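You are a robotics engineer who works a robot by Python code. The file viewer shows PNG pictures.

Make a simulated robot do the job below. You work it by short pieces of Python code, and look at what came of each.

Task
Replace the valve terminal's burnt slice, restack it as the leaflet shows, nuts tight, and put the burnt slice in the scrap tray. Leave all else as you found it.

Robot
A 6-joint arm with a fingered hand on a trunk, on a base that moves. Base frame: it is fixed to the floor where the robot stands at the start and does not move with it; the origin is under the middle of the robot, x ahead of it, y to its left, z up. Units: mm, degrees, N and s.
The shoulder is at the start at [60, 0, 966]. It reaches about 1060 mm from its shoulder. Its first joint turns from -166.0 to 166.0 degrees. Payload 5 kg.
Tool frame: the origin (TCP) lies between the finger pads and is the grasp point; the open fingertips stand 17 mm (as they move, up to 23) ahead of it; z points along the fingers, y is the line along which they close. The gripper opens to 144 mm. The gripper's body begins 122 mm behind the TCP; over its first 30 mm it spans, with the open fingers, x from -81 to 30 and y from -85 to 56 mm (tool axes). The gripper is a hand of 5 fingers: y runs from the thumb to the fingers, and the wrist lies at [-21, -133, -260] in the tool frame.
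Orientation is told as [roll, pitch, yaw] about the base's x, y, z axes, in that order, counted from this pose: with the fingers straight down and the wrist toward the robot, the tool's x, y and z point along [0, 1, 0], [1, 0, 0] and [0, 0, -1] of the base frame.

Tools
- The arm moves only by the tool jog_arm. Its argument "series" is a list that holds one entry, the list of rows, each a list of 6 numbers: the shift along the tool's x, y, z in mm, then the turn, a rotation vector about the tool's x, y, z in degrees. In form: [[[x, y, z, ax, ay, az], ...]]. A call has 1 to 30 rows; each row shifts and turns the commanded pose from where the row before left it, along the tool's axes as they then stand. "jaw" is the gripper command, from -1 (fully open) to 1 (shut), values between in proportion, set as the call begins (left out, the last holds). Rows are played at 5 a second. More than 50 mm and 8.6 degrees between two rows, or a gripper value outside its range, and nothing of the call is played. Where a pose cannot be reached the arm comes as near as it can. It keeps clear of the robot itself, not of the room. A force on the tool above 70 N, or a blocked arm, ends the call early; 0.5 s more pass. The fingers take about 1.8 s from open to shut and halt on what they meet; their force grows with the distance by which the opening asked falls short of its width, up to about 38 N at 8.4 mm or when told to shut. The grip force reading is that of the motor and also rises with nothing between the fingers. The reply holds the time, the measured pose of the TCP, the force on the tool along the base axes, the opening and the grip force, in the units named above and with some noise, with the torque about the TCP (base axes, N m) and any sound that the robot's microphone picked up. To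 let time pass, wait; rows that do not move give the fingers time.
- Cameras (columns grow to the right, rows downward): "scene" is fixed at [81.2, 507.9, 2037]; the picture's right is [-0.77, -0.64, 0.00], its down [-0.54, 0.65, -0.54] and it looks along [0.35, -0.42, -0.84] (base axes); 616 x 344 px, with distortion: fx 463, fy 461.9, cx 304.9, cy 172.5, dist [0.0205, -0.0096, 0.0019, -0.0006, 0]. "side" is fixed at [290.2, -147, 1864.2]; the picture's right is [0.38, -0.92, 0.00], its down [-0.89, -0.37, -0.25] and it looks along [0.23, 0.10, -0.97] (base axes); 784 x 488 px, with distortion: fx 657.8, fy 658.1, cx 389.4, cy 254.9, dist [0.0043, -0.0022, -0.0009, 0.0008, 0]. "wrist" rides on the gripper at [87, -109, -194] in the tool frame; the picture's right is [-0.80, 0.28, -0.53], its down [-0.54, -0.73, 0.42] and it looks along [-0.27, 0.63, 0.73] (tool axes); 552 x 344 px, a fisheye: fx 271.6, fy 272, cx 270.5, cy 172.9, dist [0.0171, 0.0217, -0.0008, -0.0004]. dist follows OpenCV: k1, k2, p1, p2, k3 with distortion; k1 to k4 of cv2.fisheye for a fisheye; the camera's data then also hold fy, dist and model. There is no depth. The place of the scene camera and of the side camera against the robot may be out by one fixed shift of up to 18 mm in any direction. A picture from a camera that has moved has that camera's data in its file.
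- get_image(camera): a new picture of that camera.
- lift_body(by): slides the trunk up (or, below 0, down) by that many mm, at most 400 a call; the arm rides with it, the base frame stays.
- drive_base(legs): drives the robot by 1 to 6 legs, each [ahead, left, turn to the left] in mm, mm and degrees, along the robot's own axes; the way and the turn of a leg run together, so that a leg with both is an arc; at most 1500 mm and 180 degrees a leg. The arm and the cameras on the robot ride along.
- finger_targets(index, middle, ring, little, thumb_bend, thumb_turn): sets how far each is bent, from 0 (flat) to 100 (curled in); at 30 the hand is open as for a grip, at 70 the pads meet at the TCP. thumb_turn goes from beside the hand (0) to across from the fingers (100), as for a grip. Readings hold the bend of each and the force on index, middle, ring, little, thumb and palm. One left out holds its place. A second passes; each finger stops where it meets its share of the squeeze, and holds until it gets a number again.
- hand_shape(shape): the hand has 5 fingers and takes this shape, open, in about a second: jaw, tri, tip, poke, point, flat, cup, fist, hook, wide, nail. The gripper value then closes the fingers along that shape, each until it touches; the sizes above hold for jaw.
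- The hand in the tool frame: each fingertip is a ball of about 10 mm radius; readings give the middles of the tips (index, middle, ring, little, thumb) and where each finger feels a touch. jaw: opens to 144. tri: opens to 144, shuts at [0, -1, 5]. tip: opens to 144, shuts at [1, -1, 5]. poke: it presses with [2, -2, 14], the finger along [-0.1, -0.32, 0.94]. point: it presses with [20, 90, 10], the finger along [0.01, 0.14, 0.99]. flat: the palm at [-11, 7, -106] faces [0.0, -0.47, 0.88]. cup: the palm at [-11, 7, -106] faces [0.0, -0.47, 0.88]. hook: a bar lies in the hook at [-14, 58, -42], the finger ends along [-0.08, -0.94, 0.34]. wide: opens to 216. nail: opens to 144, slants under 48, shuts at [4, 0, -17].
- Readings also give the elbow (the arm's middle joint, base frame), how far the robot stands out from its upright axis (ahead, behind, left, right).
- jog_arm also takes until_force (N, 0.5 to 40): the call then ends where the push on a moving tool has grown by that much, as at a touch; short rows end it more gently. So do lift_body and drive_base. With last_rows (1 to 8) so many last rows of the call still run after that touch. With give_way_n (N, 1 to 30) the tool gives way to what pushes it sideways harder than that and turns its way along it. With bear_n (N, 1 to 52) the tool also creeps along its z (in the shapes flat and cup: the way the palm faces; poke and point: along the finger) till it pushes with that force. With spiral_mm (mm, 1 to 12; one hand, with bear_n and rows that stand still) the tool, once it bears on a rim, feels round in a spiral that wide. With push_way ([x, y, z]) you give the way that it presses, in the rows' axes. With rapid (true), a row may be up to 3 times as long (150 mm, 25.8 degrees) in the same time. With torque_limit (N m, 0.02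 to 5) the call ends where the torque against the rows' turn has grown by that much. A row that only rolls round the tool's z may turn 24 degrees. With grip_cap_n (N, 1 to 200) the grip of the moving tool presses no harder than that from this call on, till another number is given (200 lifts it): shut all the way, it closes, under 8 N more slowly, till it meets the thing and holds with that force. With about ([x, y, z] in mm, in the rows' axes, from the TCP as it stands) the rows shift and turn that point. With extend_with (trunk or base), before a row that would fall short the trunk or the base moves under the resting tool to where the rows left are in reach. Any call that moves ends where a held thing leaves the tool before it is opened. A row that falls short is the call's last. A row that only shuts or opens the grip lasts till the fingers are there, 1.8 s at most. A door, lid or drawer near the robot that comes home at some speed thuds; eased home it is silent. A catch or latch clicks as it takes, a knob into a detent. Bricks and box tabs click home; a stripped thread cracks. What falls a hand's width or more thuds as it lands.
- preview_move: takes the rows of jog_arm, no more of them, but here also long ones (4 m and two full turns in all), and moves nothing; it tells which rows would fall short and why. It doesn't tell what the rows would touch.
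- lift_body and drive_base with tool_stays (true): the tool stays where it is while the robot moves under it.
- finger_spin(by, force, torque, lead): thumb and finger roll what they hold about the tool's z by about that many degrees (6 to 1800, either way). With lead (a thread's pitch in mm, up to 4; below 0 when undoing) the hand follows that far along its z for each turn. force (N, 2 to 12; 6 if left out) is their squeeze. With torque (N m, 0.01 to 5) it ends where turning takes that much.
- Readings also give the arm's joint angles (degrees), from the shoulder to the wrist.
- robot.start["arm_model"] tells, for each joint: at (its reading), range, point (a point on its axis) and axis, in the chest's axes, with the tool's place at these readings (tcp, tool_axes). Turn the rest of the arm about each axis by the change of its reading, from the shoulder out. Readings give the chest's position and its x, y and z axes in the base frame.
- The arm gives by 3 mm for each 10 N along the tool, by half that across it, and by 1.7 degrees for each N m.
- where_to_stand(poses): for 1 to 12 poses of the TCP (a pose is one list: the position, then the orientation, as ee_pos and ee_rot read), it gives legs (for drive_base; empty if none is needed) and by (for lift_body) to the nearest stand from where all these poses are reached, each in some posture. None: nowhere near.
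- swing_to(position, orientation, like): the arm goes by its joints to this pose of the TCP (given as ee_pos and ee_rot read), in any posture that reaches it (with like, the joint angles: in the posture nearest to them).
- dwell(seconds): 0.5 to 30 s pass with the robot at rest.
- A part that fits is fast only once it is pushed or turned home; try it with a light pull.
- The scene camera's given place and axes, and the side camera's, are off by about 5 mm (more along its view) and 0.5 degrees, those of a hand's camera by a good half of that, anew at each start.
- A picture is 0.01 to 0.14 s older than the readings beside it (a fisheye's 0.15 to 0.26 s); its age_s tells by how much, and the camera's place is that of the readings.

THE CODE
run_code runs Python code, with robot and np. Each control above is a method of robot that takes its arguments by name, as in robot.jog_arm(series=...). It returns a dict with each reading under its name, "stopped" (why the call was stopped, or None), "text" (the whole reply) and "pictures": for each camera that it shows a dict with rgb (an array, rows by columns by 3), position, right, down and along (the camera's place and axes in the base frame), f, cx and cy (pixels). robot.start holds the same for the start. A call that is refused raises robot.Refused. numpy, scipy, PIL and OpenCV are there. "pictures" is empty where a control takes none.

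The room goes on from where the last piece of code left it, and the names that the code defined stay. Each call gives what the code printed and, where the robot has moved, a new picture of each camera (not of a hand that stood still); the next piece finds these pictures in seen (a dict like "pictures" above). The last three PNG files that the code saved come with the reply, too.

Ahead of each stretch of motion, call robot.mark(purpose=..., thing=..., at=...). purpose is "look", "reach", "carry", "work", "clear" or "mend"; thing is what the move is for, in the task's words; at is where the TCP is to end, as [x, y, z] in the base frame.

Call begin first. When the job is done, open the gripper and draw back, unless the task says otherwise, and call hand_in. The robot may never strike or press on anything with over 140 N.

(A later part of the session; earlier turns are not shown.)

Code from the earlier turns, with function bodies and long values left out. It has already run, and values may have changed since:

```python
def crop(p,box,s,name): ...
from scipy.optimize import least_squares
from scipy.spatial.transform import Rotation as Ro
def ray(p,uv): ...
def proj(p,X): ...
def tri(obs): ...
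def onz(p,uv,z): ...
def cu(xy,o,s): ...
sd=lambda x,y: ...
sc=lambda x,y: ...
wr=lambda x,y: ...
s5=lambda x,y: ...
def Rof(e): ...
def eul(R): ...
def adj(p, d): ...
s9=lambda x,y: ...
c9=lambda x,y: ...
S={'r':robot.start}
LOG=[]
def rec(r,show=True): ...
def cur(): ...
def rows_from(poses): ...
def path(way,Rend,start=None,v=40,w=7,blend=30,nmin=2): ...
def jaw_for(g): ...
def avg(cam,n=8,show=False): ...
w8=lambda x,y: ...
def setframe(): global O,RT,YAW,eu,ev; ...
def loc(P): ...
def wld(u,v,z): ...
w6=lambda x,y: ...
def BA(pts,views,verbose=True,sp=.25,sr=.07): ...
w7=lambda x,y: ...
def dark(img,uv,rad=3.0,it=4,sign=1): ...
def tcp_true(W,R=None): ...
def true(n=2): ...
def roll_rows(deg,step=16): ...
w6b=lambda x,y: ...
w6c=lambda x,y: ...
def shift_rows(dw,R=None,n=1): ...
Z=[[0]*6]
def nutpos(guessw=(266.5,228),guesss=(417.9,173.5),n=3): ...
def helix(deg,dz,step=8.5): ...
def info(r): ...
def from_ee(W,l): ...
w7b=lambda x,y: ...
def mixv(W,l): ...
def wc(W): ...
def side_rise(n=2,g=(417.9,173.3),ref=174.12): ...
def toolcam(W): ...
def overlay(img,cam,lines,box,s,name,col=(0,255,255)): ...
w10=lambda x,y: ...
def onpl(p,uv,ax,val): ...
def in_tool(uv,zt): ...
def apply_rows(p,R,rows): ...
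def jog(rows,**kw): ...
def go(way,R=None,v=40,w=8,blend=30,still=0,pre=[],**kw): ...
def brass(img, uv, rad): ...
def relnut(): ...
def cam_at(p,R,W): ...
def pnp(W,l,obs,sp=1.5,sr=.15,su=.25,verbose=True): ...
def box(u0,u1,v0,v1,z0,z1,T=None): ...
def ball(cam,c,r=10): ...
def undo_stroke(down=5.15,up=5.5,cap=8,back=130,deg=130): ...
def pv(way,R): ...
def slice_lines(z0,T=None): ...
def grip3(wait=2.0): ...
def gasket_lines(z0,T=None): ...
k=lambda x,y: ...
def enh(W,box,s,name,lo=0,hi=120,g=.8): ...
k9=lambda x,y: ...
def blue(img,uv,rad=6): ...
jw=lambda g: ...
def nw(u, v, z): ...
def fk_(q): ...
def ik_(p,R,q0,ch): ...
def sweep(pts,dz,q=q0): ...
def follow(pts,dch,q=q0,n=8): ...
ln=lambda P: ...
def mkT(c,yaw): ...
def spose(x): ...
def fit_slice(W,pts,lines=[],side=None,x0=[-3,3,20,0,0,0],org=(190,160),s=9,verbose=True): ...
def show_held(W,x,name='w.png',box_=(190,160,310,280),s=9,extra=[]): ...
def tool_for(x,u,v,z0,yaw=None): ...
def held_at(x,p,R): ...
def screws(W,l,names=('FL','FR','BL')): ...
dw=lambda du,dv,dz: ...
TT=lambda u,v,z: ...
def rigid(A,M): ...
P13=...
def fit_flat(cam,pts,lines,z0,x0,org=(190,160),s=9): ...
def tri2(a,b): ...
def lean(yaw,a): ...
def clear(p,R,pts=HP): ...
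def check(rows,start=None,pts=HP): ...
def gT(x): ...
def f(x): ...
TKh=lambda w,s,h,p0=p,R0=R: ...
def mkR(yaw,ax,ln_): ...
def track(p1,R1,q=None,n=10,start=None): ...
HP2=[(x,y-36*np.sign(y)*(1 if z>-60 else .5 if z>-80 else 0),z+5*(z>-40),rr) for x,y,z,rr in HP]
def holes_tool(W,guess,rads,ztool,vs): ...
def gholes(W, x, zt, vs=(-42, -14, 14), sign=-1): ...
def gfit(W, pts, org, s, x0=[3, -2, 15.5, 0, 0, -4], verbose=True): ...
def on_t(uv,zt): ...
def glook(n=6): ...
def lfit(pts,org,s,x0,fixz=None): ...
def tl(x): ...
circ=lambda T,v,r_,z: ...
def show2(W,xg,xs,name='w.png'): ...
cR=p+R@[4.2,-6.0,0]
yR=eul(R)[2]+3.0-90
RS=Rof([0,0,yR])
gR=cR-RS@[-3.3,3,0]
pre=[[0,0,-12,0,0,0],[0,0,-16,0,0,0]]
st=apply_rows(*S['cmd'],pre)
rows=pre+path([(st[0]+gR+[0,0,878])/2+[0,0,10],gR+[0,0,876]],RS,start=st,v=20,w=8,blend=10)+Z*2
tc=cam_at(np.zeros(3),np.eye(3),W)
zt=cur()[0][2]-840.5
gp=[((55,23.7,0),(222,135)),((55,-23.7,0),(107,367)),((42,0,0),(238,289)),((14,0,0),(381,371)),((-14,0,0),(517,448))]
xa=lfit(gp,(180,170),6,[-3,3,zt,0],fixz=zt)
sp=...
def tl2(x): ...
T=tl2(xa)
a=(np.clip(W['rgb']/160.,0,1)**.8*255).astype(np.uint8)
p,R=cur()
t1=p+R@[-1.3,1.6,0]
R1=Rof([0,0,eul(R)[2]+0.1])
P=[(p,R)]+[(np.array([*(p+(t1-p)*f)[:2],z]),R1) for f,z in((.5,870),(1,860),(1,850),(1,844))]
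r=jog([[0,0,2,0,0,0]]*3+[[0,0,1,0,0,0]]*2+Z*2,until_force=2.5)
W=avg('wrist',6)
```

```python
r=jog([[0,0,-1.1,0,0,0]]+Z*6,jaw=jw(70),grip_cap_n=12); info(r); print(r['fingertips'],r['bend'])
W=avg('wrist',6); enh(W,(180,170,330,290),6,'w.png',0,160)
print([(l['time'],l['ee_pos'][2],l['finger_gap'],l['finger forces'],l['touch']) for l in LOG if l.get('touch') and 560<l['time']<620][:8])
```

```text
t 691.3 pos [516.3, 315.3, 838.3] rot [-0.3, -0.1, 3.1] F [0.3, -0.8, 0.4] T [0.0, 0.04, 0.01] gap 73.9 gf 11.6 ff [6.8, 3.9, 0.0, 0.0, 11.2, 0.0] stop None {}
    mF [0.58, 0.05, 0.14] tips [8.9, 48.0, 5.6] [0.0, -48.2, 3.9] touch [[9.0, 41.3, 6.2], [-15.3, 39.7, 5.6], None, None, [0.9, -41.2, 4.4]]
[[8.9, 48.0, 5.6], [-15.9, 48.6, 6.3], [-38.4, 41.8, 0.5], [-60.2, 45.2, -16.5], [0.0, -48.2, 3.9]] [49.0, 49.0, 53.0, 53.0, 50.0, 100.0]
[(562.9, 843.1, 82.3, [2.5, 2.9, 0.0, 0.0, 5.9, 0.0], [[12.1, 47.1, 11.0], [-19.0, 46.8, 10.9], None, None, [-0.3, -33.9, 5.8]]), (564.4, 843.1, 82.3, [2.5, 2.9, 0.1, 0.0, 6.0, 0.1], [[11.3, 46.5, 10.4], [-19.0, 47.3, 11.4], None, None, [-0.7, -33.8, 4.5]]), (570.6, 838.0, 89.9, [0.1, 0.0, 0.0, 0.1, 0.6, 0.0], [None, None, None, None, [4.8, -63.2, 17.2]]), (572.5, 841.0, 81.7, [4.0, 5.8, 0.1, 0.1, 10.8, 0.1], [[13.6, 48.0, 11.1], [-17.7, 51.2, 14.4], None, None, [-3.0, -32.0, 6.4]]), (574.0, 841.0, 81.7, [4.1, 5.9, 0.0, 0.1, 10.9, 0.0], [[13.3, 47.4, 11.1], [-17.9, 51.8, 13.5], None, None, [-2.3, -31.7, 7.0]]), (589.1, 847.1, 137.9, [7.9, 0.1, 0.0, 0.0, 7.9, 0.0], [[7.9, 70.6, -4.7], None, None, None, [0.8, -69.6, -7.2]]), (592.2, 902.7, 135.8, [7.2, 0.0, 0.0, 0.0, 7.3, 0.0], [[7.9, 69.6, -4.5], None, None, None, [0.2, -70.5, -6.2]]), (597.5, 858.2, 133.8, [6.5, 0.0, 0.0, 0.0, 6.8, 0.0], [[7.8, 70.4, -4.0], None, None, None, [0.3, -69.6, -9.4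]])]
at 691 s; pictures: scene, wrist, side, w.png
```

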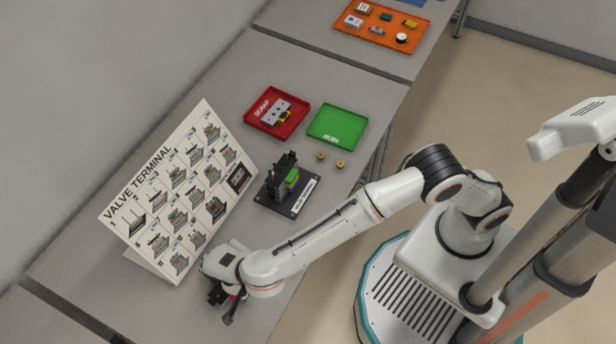

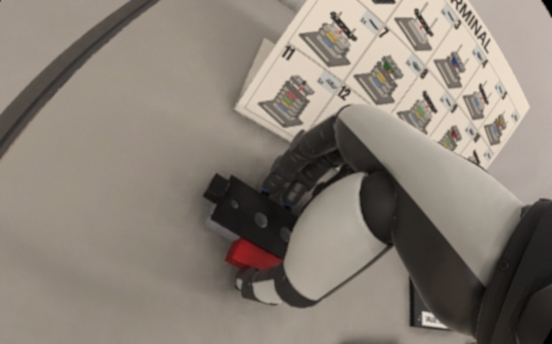

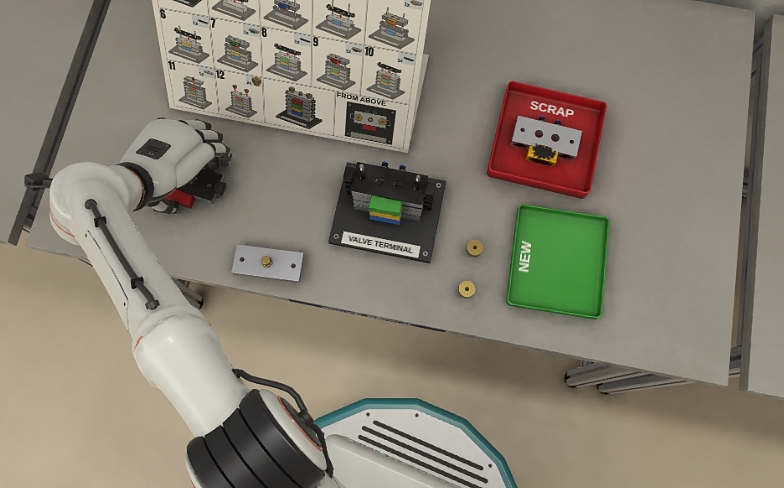

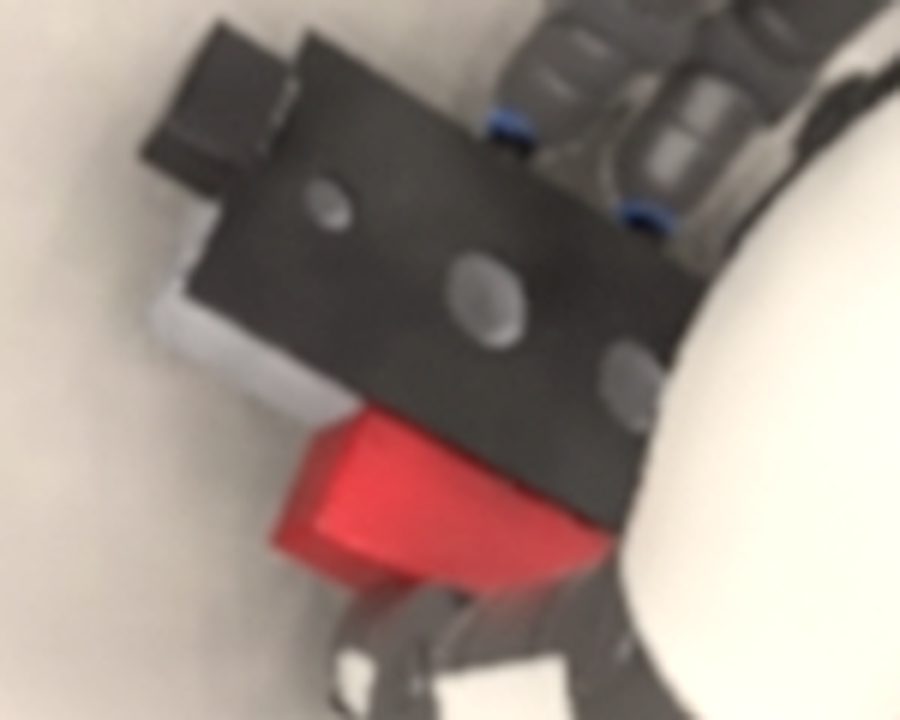

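```python
for l in LOG:
    if 606<l['time']<650: print(l['time'],l['ee_pos'],l['finger_gap'],l['finger forces'],l.get('mean force'),l.get('touch'))
```

```text
608.0 [489.2, -45.7, 851.9] 138.2 [6.3, 0.0, 0.9, 0.1, 6.2, 0.0] [-0.22, -0.76, 0.5] [[8.5, 71.1, -6.8], None, [-45.3, 77.5, 10.9], None, [-0.2, -69.2, -5.6]]
610.2 [489.3, -45.6, 851.8] 171.6 [0.0, 0.0, 0.0, 0.0, 0.0, 0.1] [-0.1, -0.09, 0.15] None
612.4 [488.0, -82.1, 930.8] 171.6 [0.0, 0.0, 0.0, 0.0, 0.0, 0.0] None None
616.9 [748.9, -82.1, 874.6] 93.5 [0.0, 0.0, 0.0, 0.0, 0.0, 0.0] [-0.08, -0.08, -0.12] None
621.1 [747.6, -79.3, 836.3] 91.9 [0.0, 0.5, 0.0, 0.1, 0.0, 0.1] [0.23, -0.36, 0.51] [None, [-10.0, 54.1, 17.4], None, None, None]
623.2 [748.3, -79.6, 837.6] 72.9 [6.4, 4.6, 0.0, 0.0, 11.6, 0.1] [0.03, 0.03, 0.03] [[9.2, 39.1, 6.0], [-15.7, 38.3, 6.1], None, None, [0.2, -41.9, 4.6]]
624.7 [748.8, -77.5, 851.9] 72.9 [6.3, 4.8, 0.0, 0.0, 11.1, 0.0] [0.04, -0.02, -1.14] [[9.1, 39.0, 6.0], [-15.6, 38.5, 6.2], None, None, [0.3, -41.0, 3.8]]
627.2 [748.8, -77.5, 851.8] 72.9 [6.4, 5.1, 0.1, 0.0, 11.2, 0.0] [-0.02, 0.05, -1.48] [[8.4, 39.1, 6.5], [-16.9, 39.2, 6.3], None, None, [-1.4, -41.2, 3.2]]
629.2 [748.8, -77.5, 851.8] 73.1 [6.2, 4.7, 0.0, 0.0, 11.0, 0.0] [0.11, 0.0, -1.38] [[8.0, 41.4, 5.4], [-16.0, 39.4, 6.5], None, None, [-0.6, -40.9, 4.1]]
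634.3 [608.7, -15.5, 990.9] 73.5 [4.5, 3.9, 0.0, 0.0, 8.4, 0.0] [0.17, 0.09, -1.46] [[8.9, 38.9, 5.9], [-15.9, 39.8, 6.7], None, None, [-0.3, -41.1, 3.8]]
636.7 [611.0, -13.1, 975.5] 73.5 [4.6, 3.9, 0.0, 0.1, 8.5, 0.0] [0.19, 0.08, -1.65] [[9.0, 38.9, 6.4], [-15.8, 39.3, 6.2], None, None, [0.4, -41.4, 4.0]]
640.4 [609.6, -11.9, 916.2] 74.1 [4.3, 4.2, 0.0, 0.0, 8.7, 0.0] None [[9.9, 39.8, 5.9], [-14.9, 38.6, 6.8], None, None, [0.0, -41.5, 5.1]]
642.6 [609.9, -12.1, 916.3] 148.4 [0.0, 0.1, 0.0, 0.0, 0.0, 0.0] [-0.17, 0.26, 0.24] None
647.5 [478.4, -47.0, 866.2] 148.4 [0.0, 0.1, 0.0, 0.0, 0.0, 0.0] [0.19, -0.25, -0.17] None
648.4 [478.4, -47.1, 866.4] 213.3 [0.1, 0.1, 0.1, 0.0, 0.0, 0.2] None None
at 691 s; pictures: none, as the robot has not moved
```

```python
robot.mark(purpose='carry',thing='red slice',at=[float(x) for x in wld(-3,3,937)])
r=jog([[0,0,-1.5,0,0,0],[0,0,-3,0,0,0],[0,0,-5,0,0,0],[0,0,-3.5,0,0,0]]+Z*3,grip_cap_n=10); info(r); print(r['fingertips'],r['bend'])
W=avg('wrist',6); enh(W,(180,170,330,290),6,'w.png',0,160)
```

```text
t 692.8 pos [515.5, 316.6, 850.9] rot [-0.3, -0.1, 3.1] F [-0.5, 0.0, -1.6] T [0.03, 0.02, -0.02] gap 73.6 gf 10.3 ff [6.8, 2.8, 0.1, 0.0, 9.5, 0.0] stop None {}
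    mF [0.09, -0.06, -1.62] tips [8.3, 47.9, 4.7] [-0.2, -49.3, 3.2] touch [[8.2, 39.8, 4.9], [-16.0, 40.0, 5.5], None, None, [-0.4, -40.4, 3.4]]
[[8.3, 47.9, 4.7], [-15.9, 48.6, 6.3], [-38.4, 41.8, 0.5], [-60.2, 45.2, -16.5], [-0.2, -49.3, 3.2]] [49.0, 49.0, 53.0, 53.0, 50.0, 100.0]
at 693 s; pictures: scene, wrist, side, w.png
```

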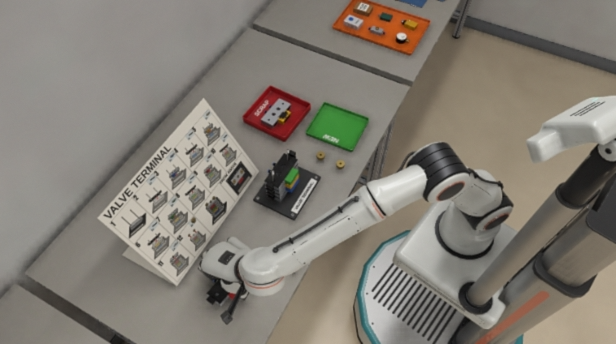

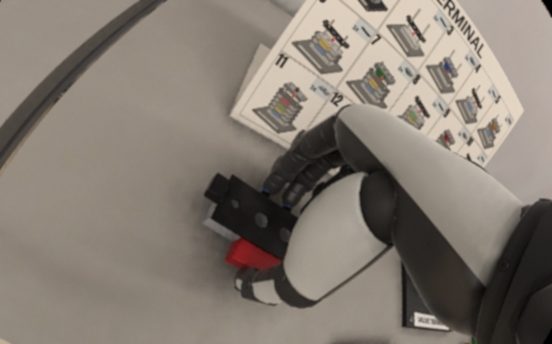

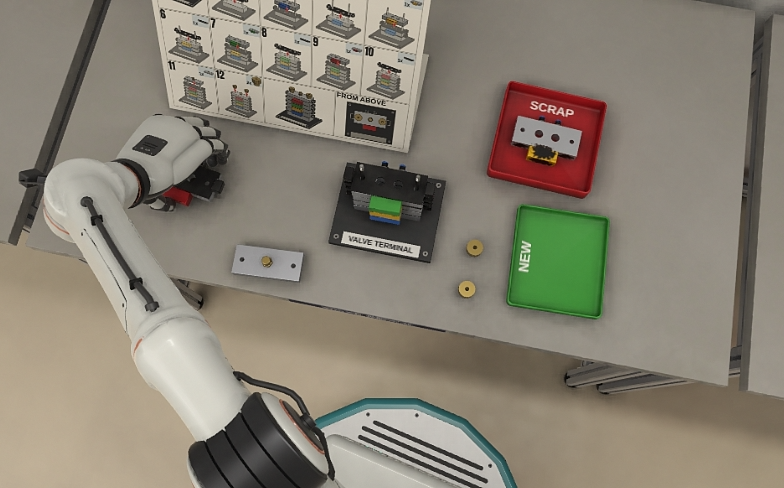

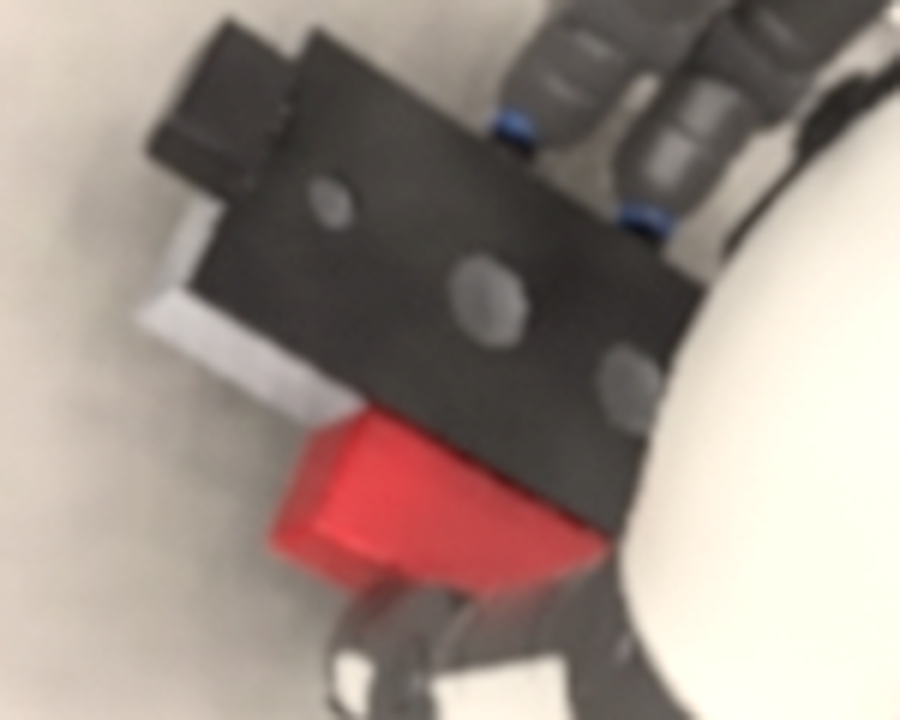

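```python
print(P13)
ptsR=[((-24,55,0),(135,318)),((-23.7,53.9,21),(190,288)),((23.7,53.9,21),(317,28)),((0,40.9,21),(333,201)),((0,12.9,21),(490,300)),((-43,23.3,1),(270,542)),((-43,23.3,18),(316,510)),((-24,23.3,18),(372,407)),((-24,23.3,1),(312,430))]
xR=fit_slice(W,ptsR,lines=[((23.7,21),(703,289)),((-23.7,21),(610,533))],x0=[-3,3,19,0,0,0],org=(180,170),s=6)
show_held(W,xR)
```

```text
[(23.7, 55, 21), (-23.7, 55, 19), (10, 69.5, 30.5), (-10, 69.5, 30.5), (-10, 56.5, 30.5), (-10, 69.5, 19), (-24, 54.5, 0), (-44.5, 23.5, 18), (-24, 23.5, 18), (-44.5, 23.5, 1), (0, 42, 21), (0, 14, 21), (0, -14, 21)]
x [-3.88  6.03 21.09  0.52  0.71  0.86] sd [0.59 0.98 1.46 0.95 1.03 0.6 ] 
res [-0.3  0.9  0.4 -0.7  0.6  0.6  0.1 -0.3 -0.4 -0.4 -0.4 -0.5  0.4  1.5 -1.  -0.7  0.4 -0.1 -0.2 -0.1]
at 693 s; pictures: w.png
```

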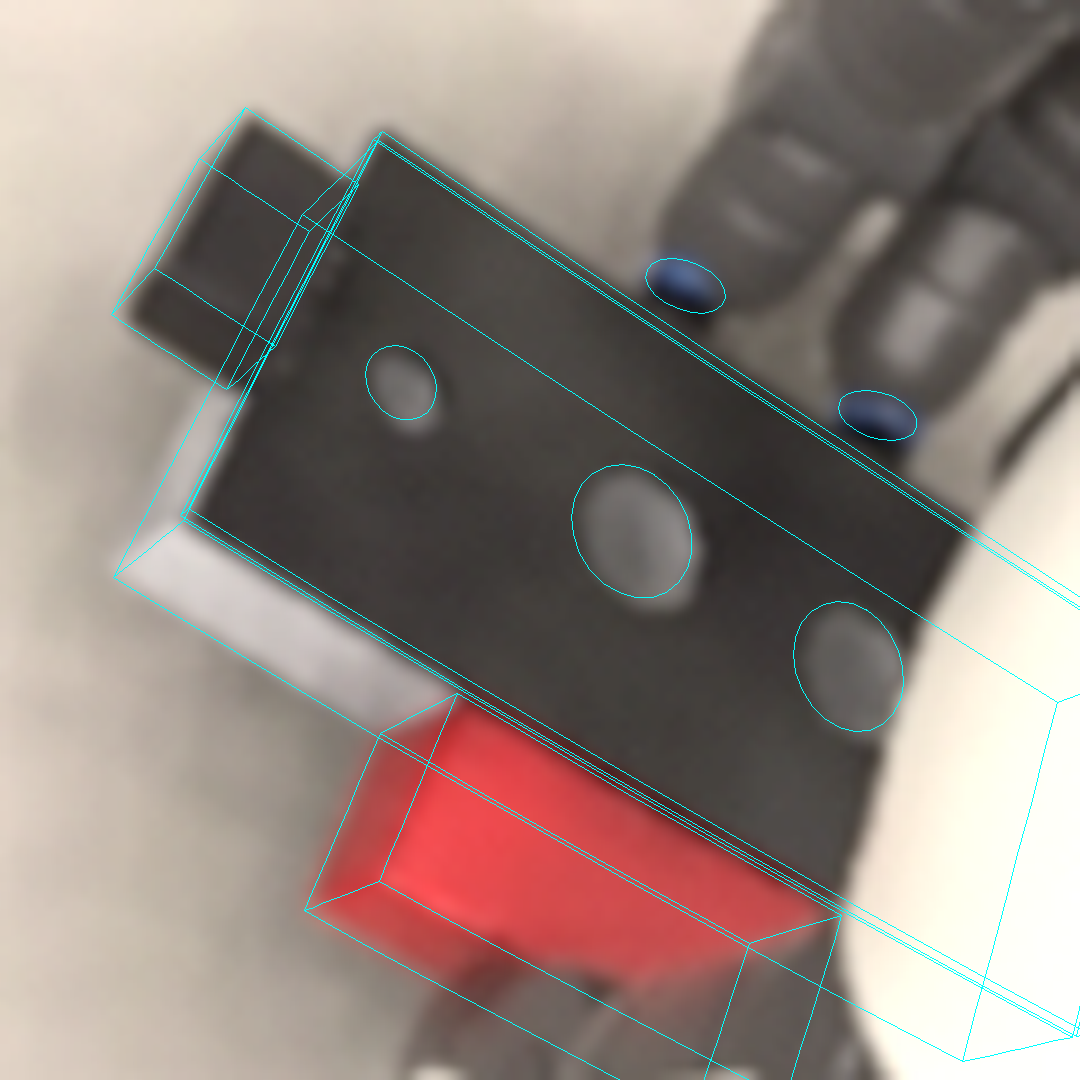

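```python
for k,v in list(globals().items()):
    if isinstance(v,(np.ndarray,list)) and k.startswith('x'):
        try:
            a_=np.array(v,float)
            if a_.shape==(6,): print(k,a_)
        except Exception: pass
def fit_slice2(W,pts,lines,org,s,z0,sz=.5,st=1.0):
    tc=cam_at(np.zeros(3),np.eye(3),W)
    P=np.array([a for a,_ in pts],float); U=np.array([cu(b,org,s) for _,b in pts])
    def f(x):
        t,R=spose(x); e=list(((proj(tc,P@R.T+t)-U)).ravel())
        for (u,z),b in lines:
            L=proj(tc,np.array([[u,v,z] for v in np.linspace(-55,55,221)])@R.T+t); q=np.array(cu(b,org,s)); i=min(np.argmin(np.linalg.norm(L-q,axis=1)),219); d=L[i+1]-L[i]; d/=np.linalg.norm(d); e.append(d[0]*(q-L[i])[1]-d[1]*(q-L[i])[0])
        return np.r_[np.array(e)/.5,(x[2]-z0)/sz,x[3:5]/st]
    sol=least_squares(f,[-3,3,z0,0,0,0]); print(sol.x,np.round(sol.fun*.5,1)); return sol.x
linesR=[((23.7,21),(703,289)),((-23.7,21),(610,533))]
xR=fit_slice2(W,ptsR,linesR,(180,170),6,19.3)
print(loc(np.array([610.3,-12.5,916])),LOG[-25]['ee_rot'])
pT,RT=tool_for(xR*[1,1,1,0,0,1],0,0.5,973)
print(pT,loc(pT),eul(RT))
```

```text
x [-7.06 18.12 44.68  0.46 -0.84  3.7 ]
x1 [-4.82 10.38 21.32  2.48  0.51 -0.64]
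x2 [-4.63 10.35 21.2   2.42  0.75 -0.82]
xG [-2.32  6.76 25.22  2.69  2.35  0.68]
xB [-2.66  6.26 24.05  0.24  0.79 -0.22]
xN [-4.7 10.1 21.3  2.   0.  -0.7]
xx [-2.7  3.2 20.4  0.   0.  -0.2]
xGr [-3.97  3.53 18.5   0.    0.    0.86]
xg [ 3.5  -1.12 16.22 -3.16  2.7  -5.06]
xR [-3.88  6.03 21.09  0.52  0.71  0.86]
[-3.73  5.26 19.58  0.53  0.23  1.14] [-0.4  0.9  0.2 -0.9  0.7  0.4  0.2 -0.5 -0.1 -0.4 -0.4 -0.3  0.2  1.6 -1.  -0.6  0.5  0.1 -0.5 -0.1  0.3  0.3  0.1]
[ -2.97   4.4  916.  ] [-0.2, 0.1, 12.4]
[608.04 -13.23 992.58] [ -5.33   4.13 992.58] [ 0.    0.   12.52]
at 693 s; pictures: none, as the robot has not moved
```

```python
xR=np.array([-3.6,4.7,18.8,0,0,1.0])
pT,RT=tool_for(xR,0,0.3,973.5)
S['cmd']=cur(); l0=loc(cur()[0])
rows=path([wld(l0[0]+2,l0[1]-10,930),wld(-10,175,1003),pT+[0,0,3],pT],RT,start=S['cmd'],v=20,w=3,blend=[60,70,10])
print(len(rows)); check(rows,pts=HP2)
t_=robot.preview_move(series=[rows])['text']; print(t_[:60])
pq,Rq=S['cmd']
for row in rows:
    pq,Rq=apply_rows(pq,Rq,[row]); print(np.round(loc(pq)),end=' ')
if t_.startswith('every') and len(rows)<=27:
    r=jog(rows+Z*3,grip_cap_n=9.5); info(r)
    W=avg('wrist',8); enh(W,(180,170,330,290),6,'w.png',0,160); crop(W,(0,0,552,344),2,'w2.png')
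```

```text
24
{'leaflet': (62.2, (10, np.int64(62), -15), 0), 'rods': (40.3, (-16, np.int64(54), 7), 19), 'stack': (71.6, (0, np.int64(-55), 3), 23), 'fit': (85.1, (-16, np.int64(54), 7), 23), 'table': (18.7, (-16, np.int64(54), 7), 0)}
every row is in reach
fingertips at the last pose, as now be
[-31. 345. 857.] [-30. 343. 870.] [-30. 340. 888.] [-29. 333. 906.] [-28. 323. 922.] [-26. 310. 936.] [-24. 295. 947.] [-22. 279. 956.] [-20. 261. 964.] [-18. 244. 972.] [-16. 227. 979.] [-14. 209. 986.] [-13. 191. 991.] [-11. 173. 995.] [-10. 154. 998.] [  -9.  135. 1000.] [  -8.  116. 1000.] [ -8.  97. 999.] [ -7.  78. 999.] [ -6.  59. 998.] [ -6.  40. 997.] [ -5.  21. 996.] [ -5.   8. 995.] [ -5.   4. 992.] t 698.3 pos [609.3, -14.4, 991.4] rot [-0.3, 0.0, 12.3] F [0.7, 0.0, -2.7] T [-0.05, 0.01, 0.0] gap 73.6 gf 9.4 ff [5.6, 2.8, 0.0, 0.0, 8.4, 0.0] stop None {}
    mF [-0.09, -0.25, -2.02] tips [8.2, 48.1, 5.9] [-0.2, -49.3, 3.2] touch [[8.3, 40.2, 5.7], [-16.3, 40.3, 6.4], None, None, [-0.6, -39.7, 4.2]]
at 698 s; pictures: scene, wrist, side, w.png, w2.png
```

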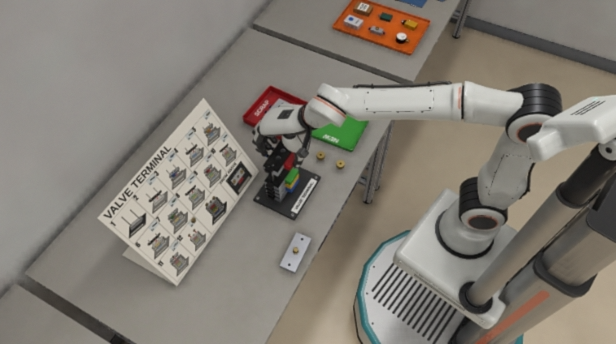

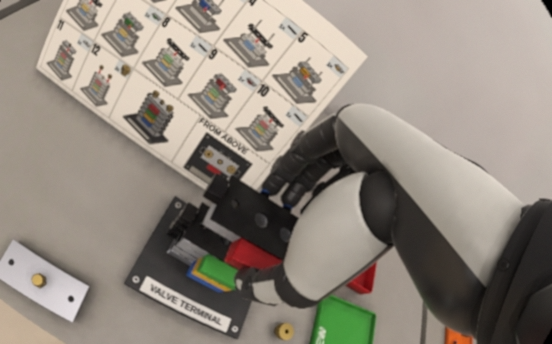

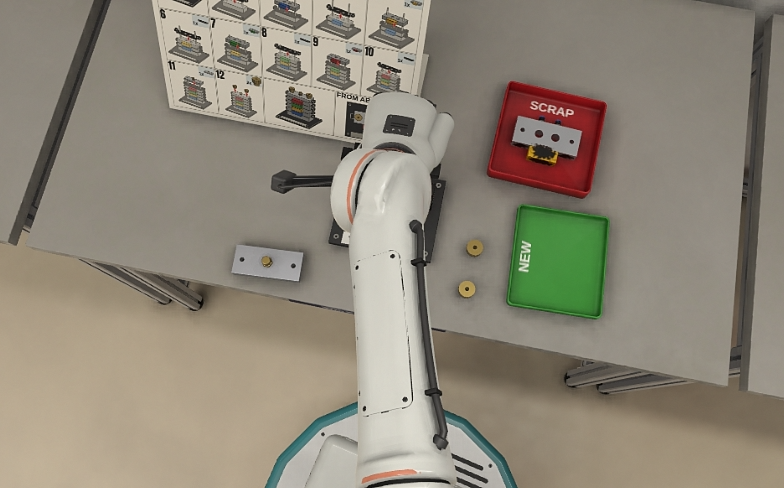

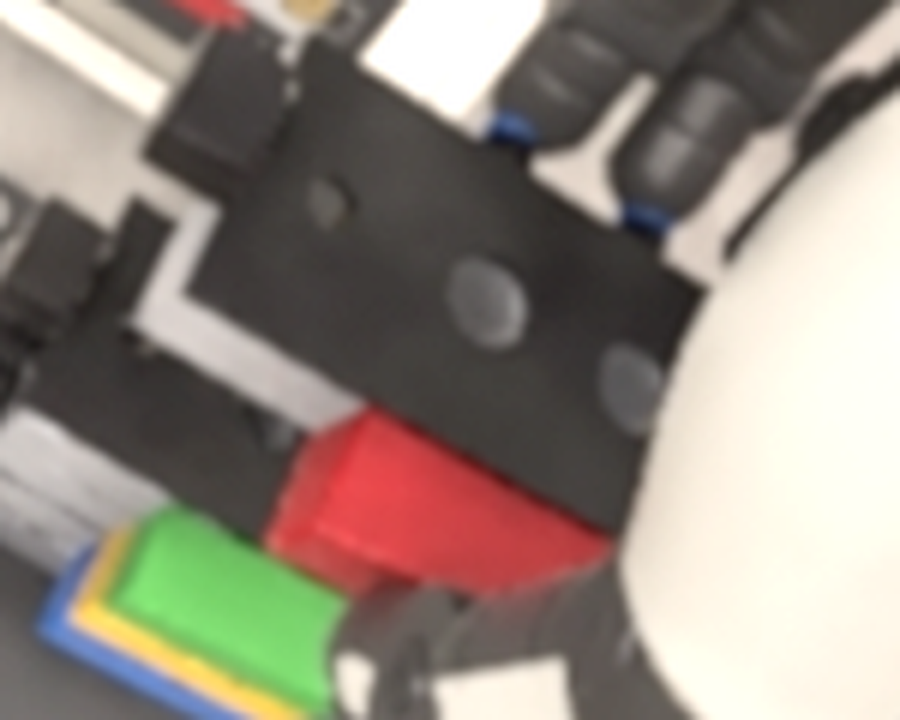

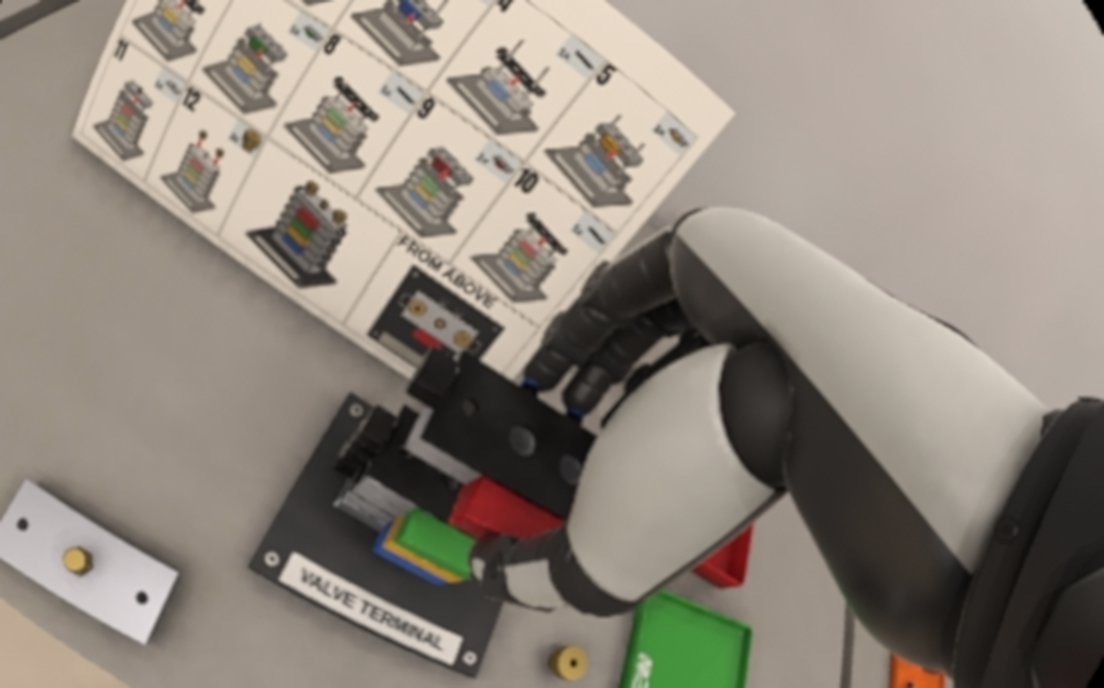

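```python
ptsR=[((-24,55,0),(133,324)),((-23.7,53.9,21),(187,293)),((0,40.9,21),(331,202)),((0,12.9,21),(488,301)),((-43,23.3,1),(268,543)),((-43,23.3,18),(314,512)),((-24,23.3,18),(372,409)),((-24,23.3,1),(310,433))]
linesR=[((23.7,21),(703,290)),((23.7,21),(363,65)),((-23.7,21),(610,535))]
x1_=fit_slice2(W,ptsR,linesR,(180,170),6,18.8)
l=dict(ee_pos=W['ee'][:3],ee_rot=W['ee'][3:]) if 'ee' in W else S['r']
ob=screws(W,l); pp,RR=pnp(W,l,ob)
print(held_at(x1_,pp,RR))
tc=cam_at(np.zeros(3),np.eye(3),W)
for zt in (-1.5,-2.5,-3.5):
    H=[on_t(cu(b,(180,170),6),zt) for b in ((331,202),(488,301),(634,389))]
    print(zt,[np.round(h[:2],1) for h in H],[np.round(loc(pp+RR@h),1) for h in H])
    E=[on_t(cu(b,(180,170),6),zt) for b in ((363,65),(703,290),(187,293),(610,535))]
    print('   edges',[np.round(loc(pp+RR@h),1) for h in E])
c=cam_at(pp,RR,W)
a=(np.clip(W['rgb']/160.,0,1)**.8*255).astype(np.uint8)
overlay(a,c,slice_lines(897)+gasket_lines(916),(150,170,300,310),7,'w.png')
```

```text
[-3.92  4.68 19.28  0.51 -0.36  1.29] [-0.3  0.4  0.3 -1.2  0.2 -0.2  0.1 -0.1 -0.2  0.1  0.2  1.8 -1.2 -0.5  0.8  0.1 -0.4 -0.4  0.   0.5  0.3 -0.2]
pnp corr [ 0.43  0.45  0.32  0.06 -0.04  0.01] res [-0.01  0.2  -0.11 -0.08  0.11 -0.17]
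(array([  0.96,  -0.84, 972.46]), array([-0.62,  0.45, -0.36]), [array([  1.21,  41.16, 972.  ]), array([  0.7 , -42.83, 972.91])])
-1.5 [array([37.2,  5.5]), array([9.1, 5.1]), array([-18.7,   4.9])] [array([  1.1,  40.4, 993.1]), array([  1.1,  12.3, 993.2]), array([  1.4, -15.5, 993.3])]
   edges [array([ 24.5,  45. , 993.1]), array([ 24.3, -22.2, 993.4]), array([-23.3,  53.1, 993. ]), array([-22.4, -19.2, 993.3])]
-2.5 [array([37.5,  4.9]), array([9.5, 4.5]), array([-18.2,   4.3])] [array([  0.5,  40.7, 994.1]), array([  0.5,  12.7, 994.2]), array([  0.8, -15. , 994.3])]
   edges [array([ 23.8,  45.3, 994.1]), array([ 23.6, -21.7, 994.4]), array([-23.8,  53.3, 994. ]), array([-22.9, -18.6, 994.3])]
-3.5 [array([37.7,  4.3]), array([9.9, 3.9]), array([-17.6,   3.7])] [array([ -0.1,  40.9, 995.1]), array([ -0.1,  13.1, 995.2]), array([  0.2, -14.5, 995.3])]
   edges [array([ 23.1,  45.5, 995.1]), array([ 22.9, -21.1, 995.4]), array([-24.2,  53.5, 995. ]), array([-23.4, -18.1, 995.3])]
at 698 s; pictures: w.png
```

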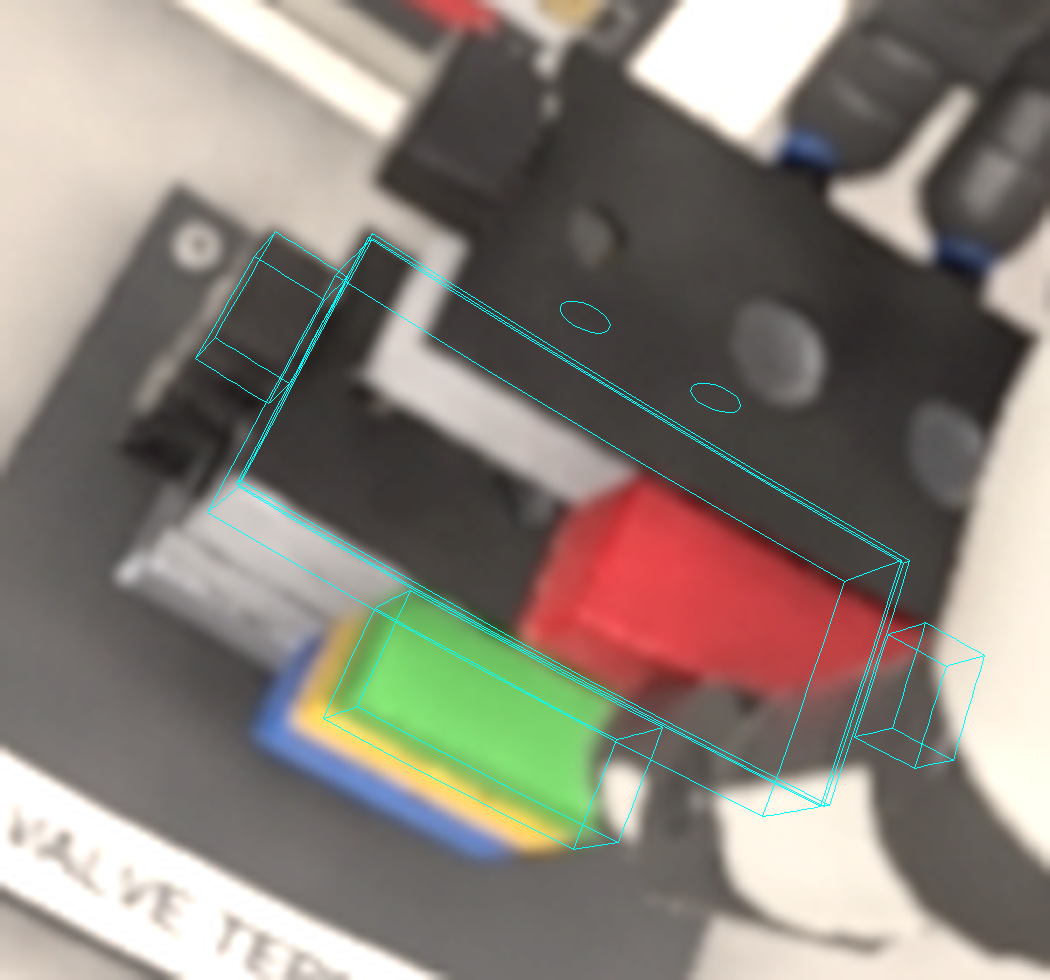

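```python
p,R=S['cmd']
d=dw(-0.6,1.0,0)
P=[(p,R),(p+d+[0,0,-1.5],R)]+[(p+d+[0,0,-z],R) for z in (3.5,5.5,7.5,9.5,12,15,18,21)]
r=jog(rows_from(P)+Z*2,until_force=3); info(r)
W=avg('wrist',6); enh(W,(180,170,330,290),6,'w.png',0,160)
l=dict(ee_pos=W['ee'][:3],ee_rot=W['ee'][3:]) if 'ee' in W else S['r']
ob=screws(W,l); pp,RR=pnp(W,l,ob)
print(held_at(x1_,pp,RR))
print([np.round(loc(pp+RR@on_t(cu(b,(180,170),6),-2.5)),1) for b in ((331,202),(488,301),(634,389))])
```

```text
t 700.9 pos [609.8, -13.3, 971.3] rot [-0.3, 0.0, 12.3] F [0.8, -0.2, -1.7] T [0.0, -0.03, -0.03] gap 74.0 gf 10.0 ff [5.3, 3.5, 0.0, 0.0, 8.8, 0.1] stop None {}
    mF [-0.01, 0.03, -1.23] tips [9.0, 47.5, 5.9] [-0.2, -49.3, 3.2] touch [[9.2, 39.9, 5.9], [-15.5, 40.3, 5.0], None, None, [0.2, -40.2, 4.3]]
pnp corr [-0.32  0.07  0.08  0.08 -0.05 -0.06] res [-0.18  0.28 -0.18 -0.16  0.35 -0.14]
(array([  0.85,  -0.09, 952.12]), array([-0.6 ,  0.44, -0.43]), [array([  1.16,  41.91, 951.67]), array([  0.54, -42.08, 952.56])])
[array([  0.4,  41.4, 973.7]), array([  0.4,  13.4, 973.8]), array([  0.7, -14.3, 974. ])]
at 701 s; pictures: scene, wrist, side, w.png
```

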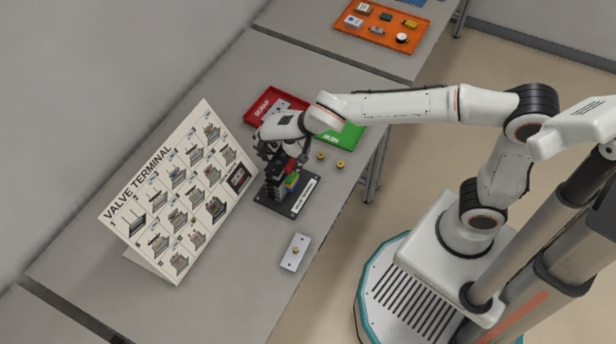

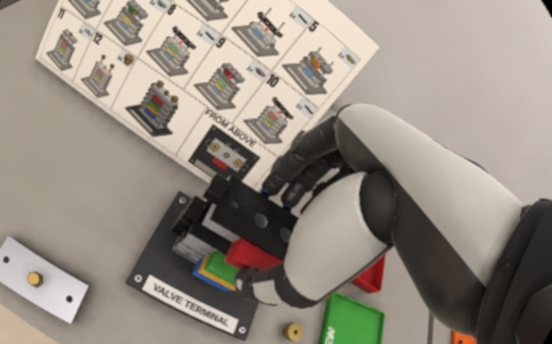

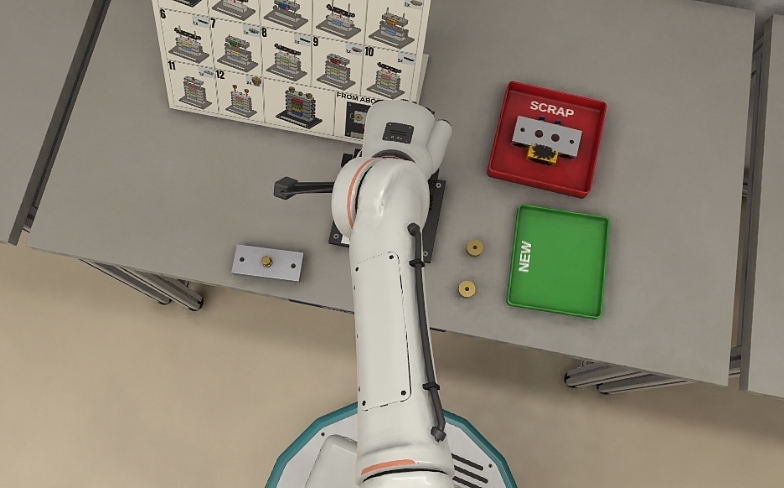

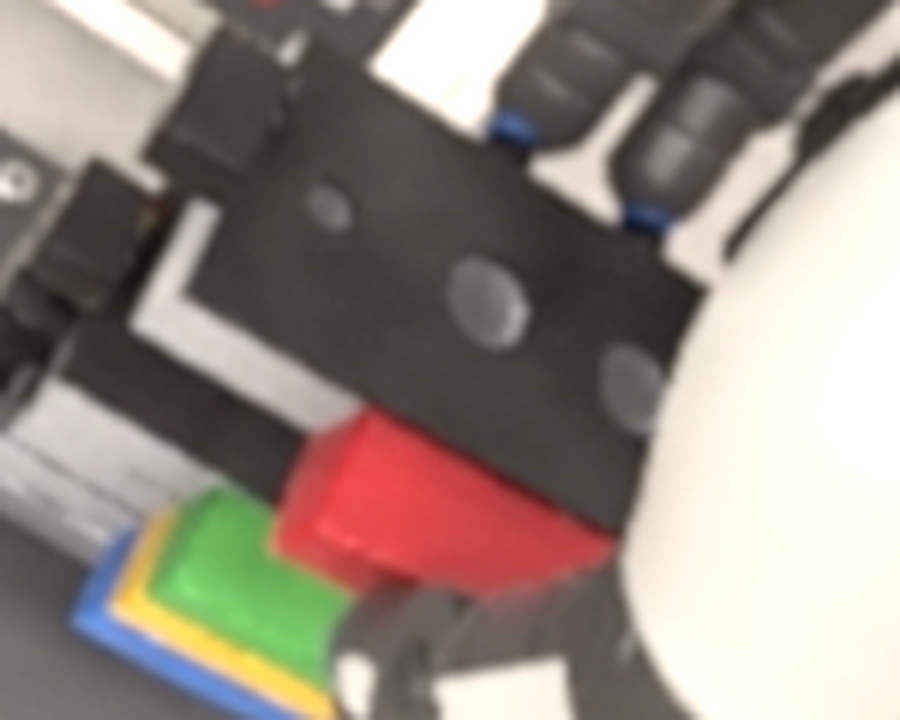

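```python
p,R=S['cmd']
d=dw(-0.3,0.5,0)
P=[(p,R)]+[(p+d+[0,0,-z],R) for z in (2,4,6,8,10.5)]
r=jog(rows_from(P)+Z*2,until_force=3); info(r)
W=avg('wrist',6); enh(W,(180,170,330,290),6,'w.png',0,160)
```

```text
t 702.6 pos [609.5, -13.1, 962.1] rot [-0.3, -0.1, 12.1] F [1.4, -2.3, -2.2] T [-0.01, -0.03, -0.07] gap 74.1 gf 9.8 ff [5.9, 3.5, 0.0, 0.0, 8.4, 0.1] stop stopped in row 6: the force on the tool changed by as much as was asked; the commanded pose now lies on the row's line, as far along as the tool got {}
    mF None tips [7.5, 46.8, 5.5] [-0.2, -49.3, 3.2] touch [[8.5, 40.0, 5.9], [-15.2, 39.4, 5.3], None, None, [-0.1, -40.7, 3.9]]
at 703 s; pictures: scene, wrist, side, w.png
```

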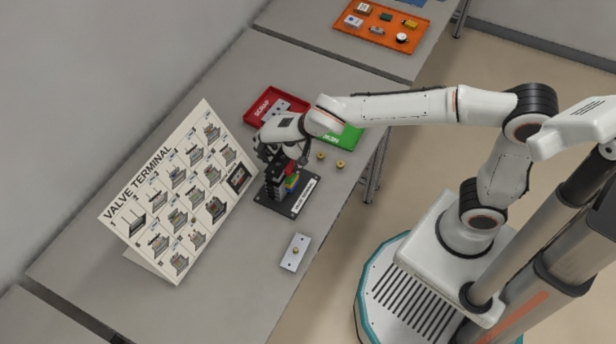

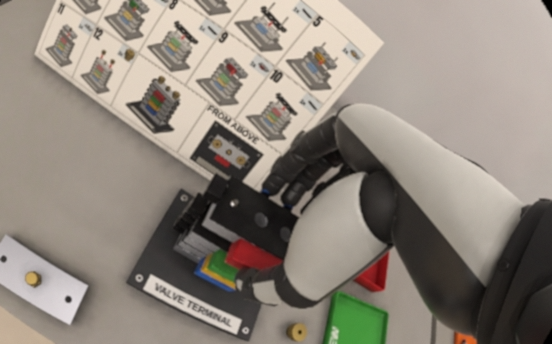

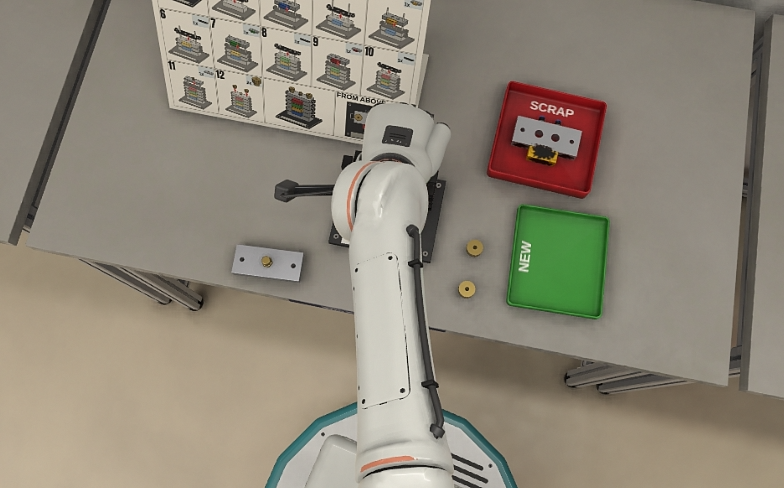

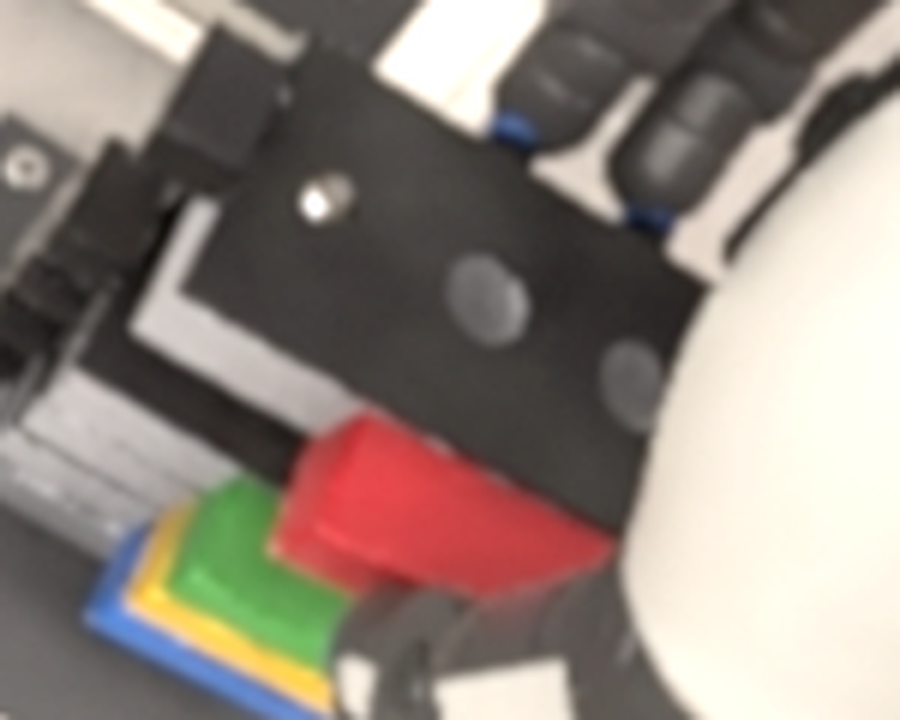

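```python
p,R=S['cmd']
d=dw(0.4,-0.7,0)
P=[(p,R)]+[(p+d+[0,0,-z],R) for z in (2,5,8,10)]
r=jog(rows_from(P)+Z*2,until_force=5); info(r)
W=avg('wrist',4); enh(W,(180,170,330,290),6,'w.png',0,160)
Sc=avg('scene',4); enh(Sc,(250,135,320,210),12,'c.png',0,200)
```

```text
t 704.0 pos [608.7, -13.6, 953.0] rot [-0.1, -0.1, 12.4] F [-0.3, -0.6, -1.6] T [-0.01, 0.05, 0.0] gap 74.1 gf 9.5 ff [5.9, 2.8, 0.0, 0.1, 8.4, 0.1] stop None {}
    mF [0.13, -0.87, -1.58] tips [7.5, 46.8, 5.5] [0.6, -48.9, 5.2] touch [[9.0, 40.3, 6.0], [-15.9, 39.8, 7.0], None, None, [0.9, -39.8, 5.7]]
at 704 s; pictures: scene, wrist, side, w.png, c.png
```

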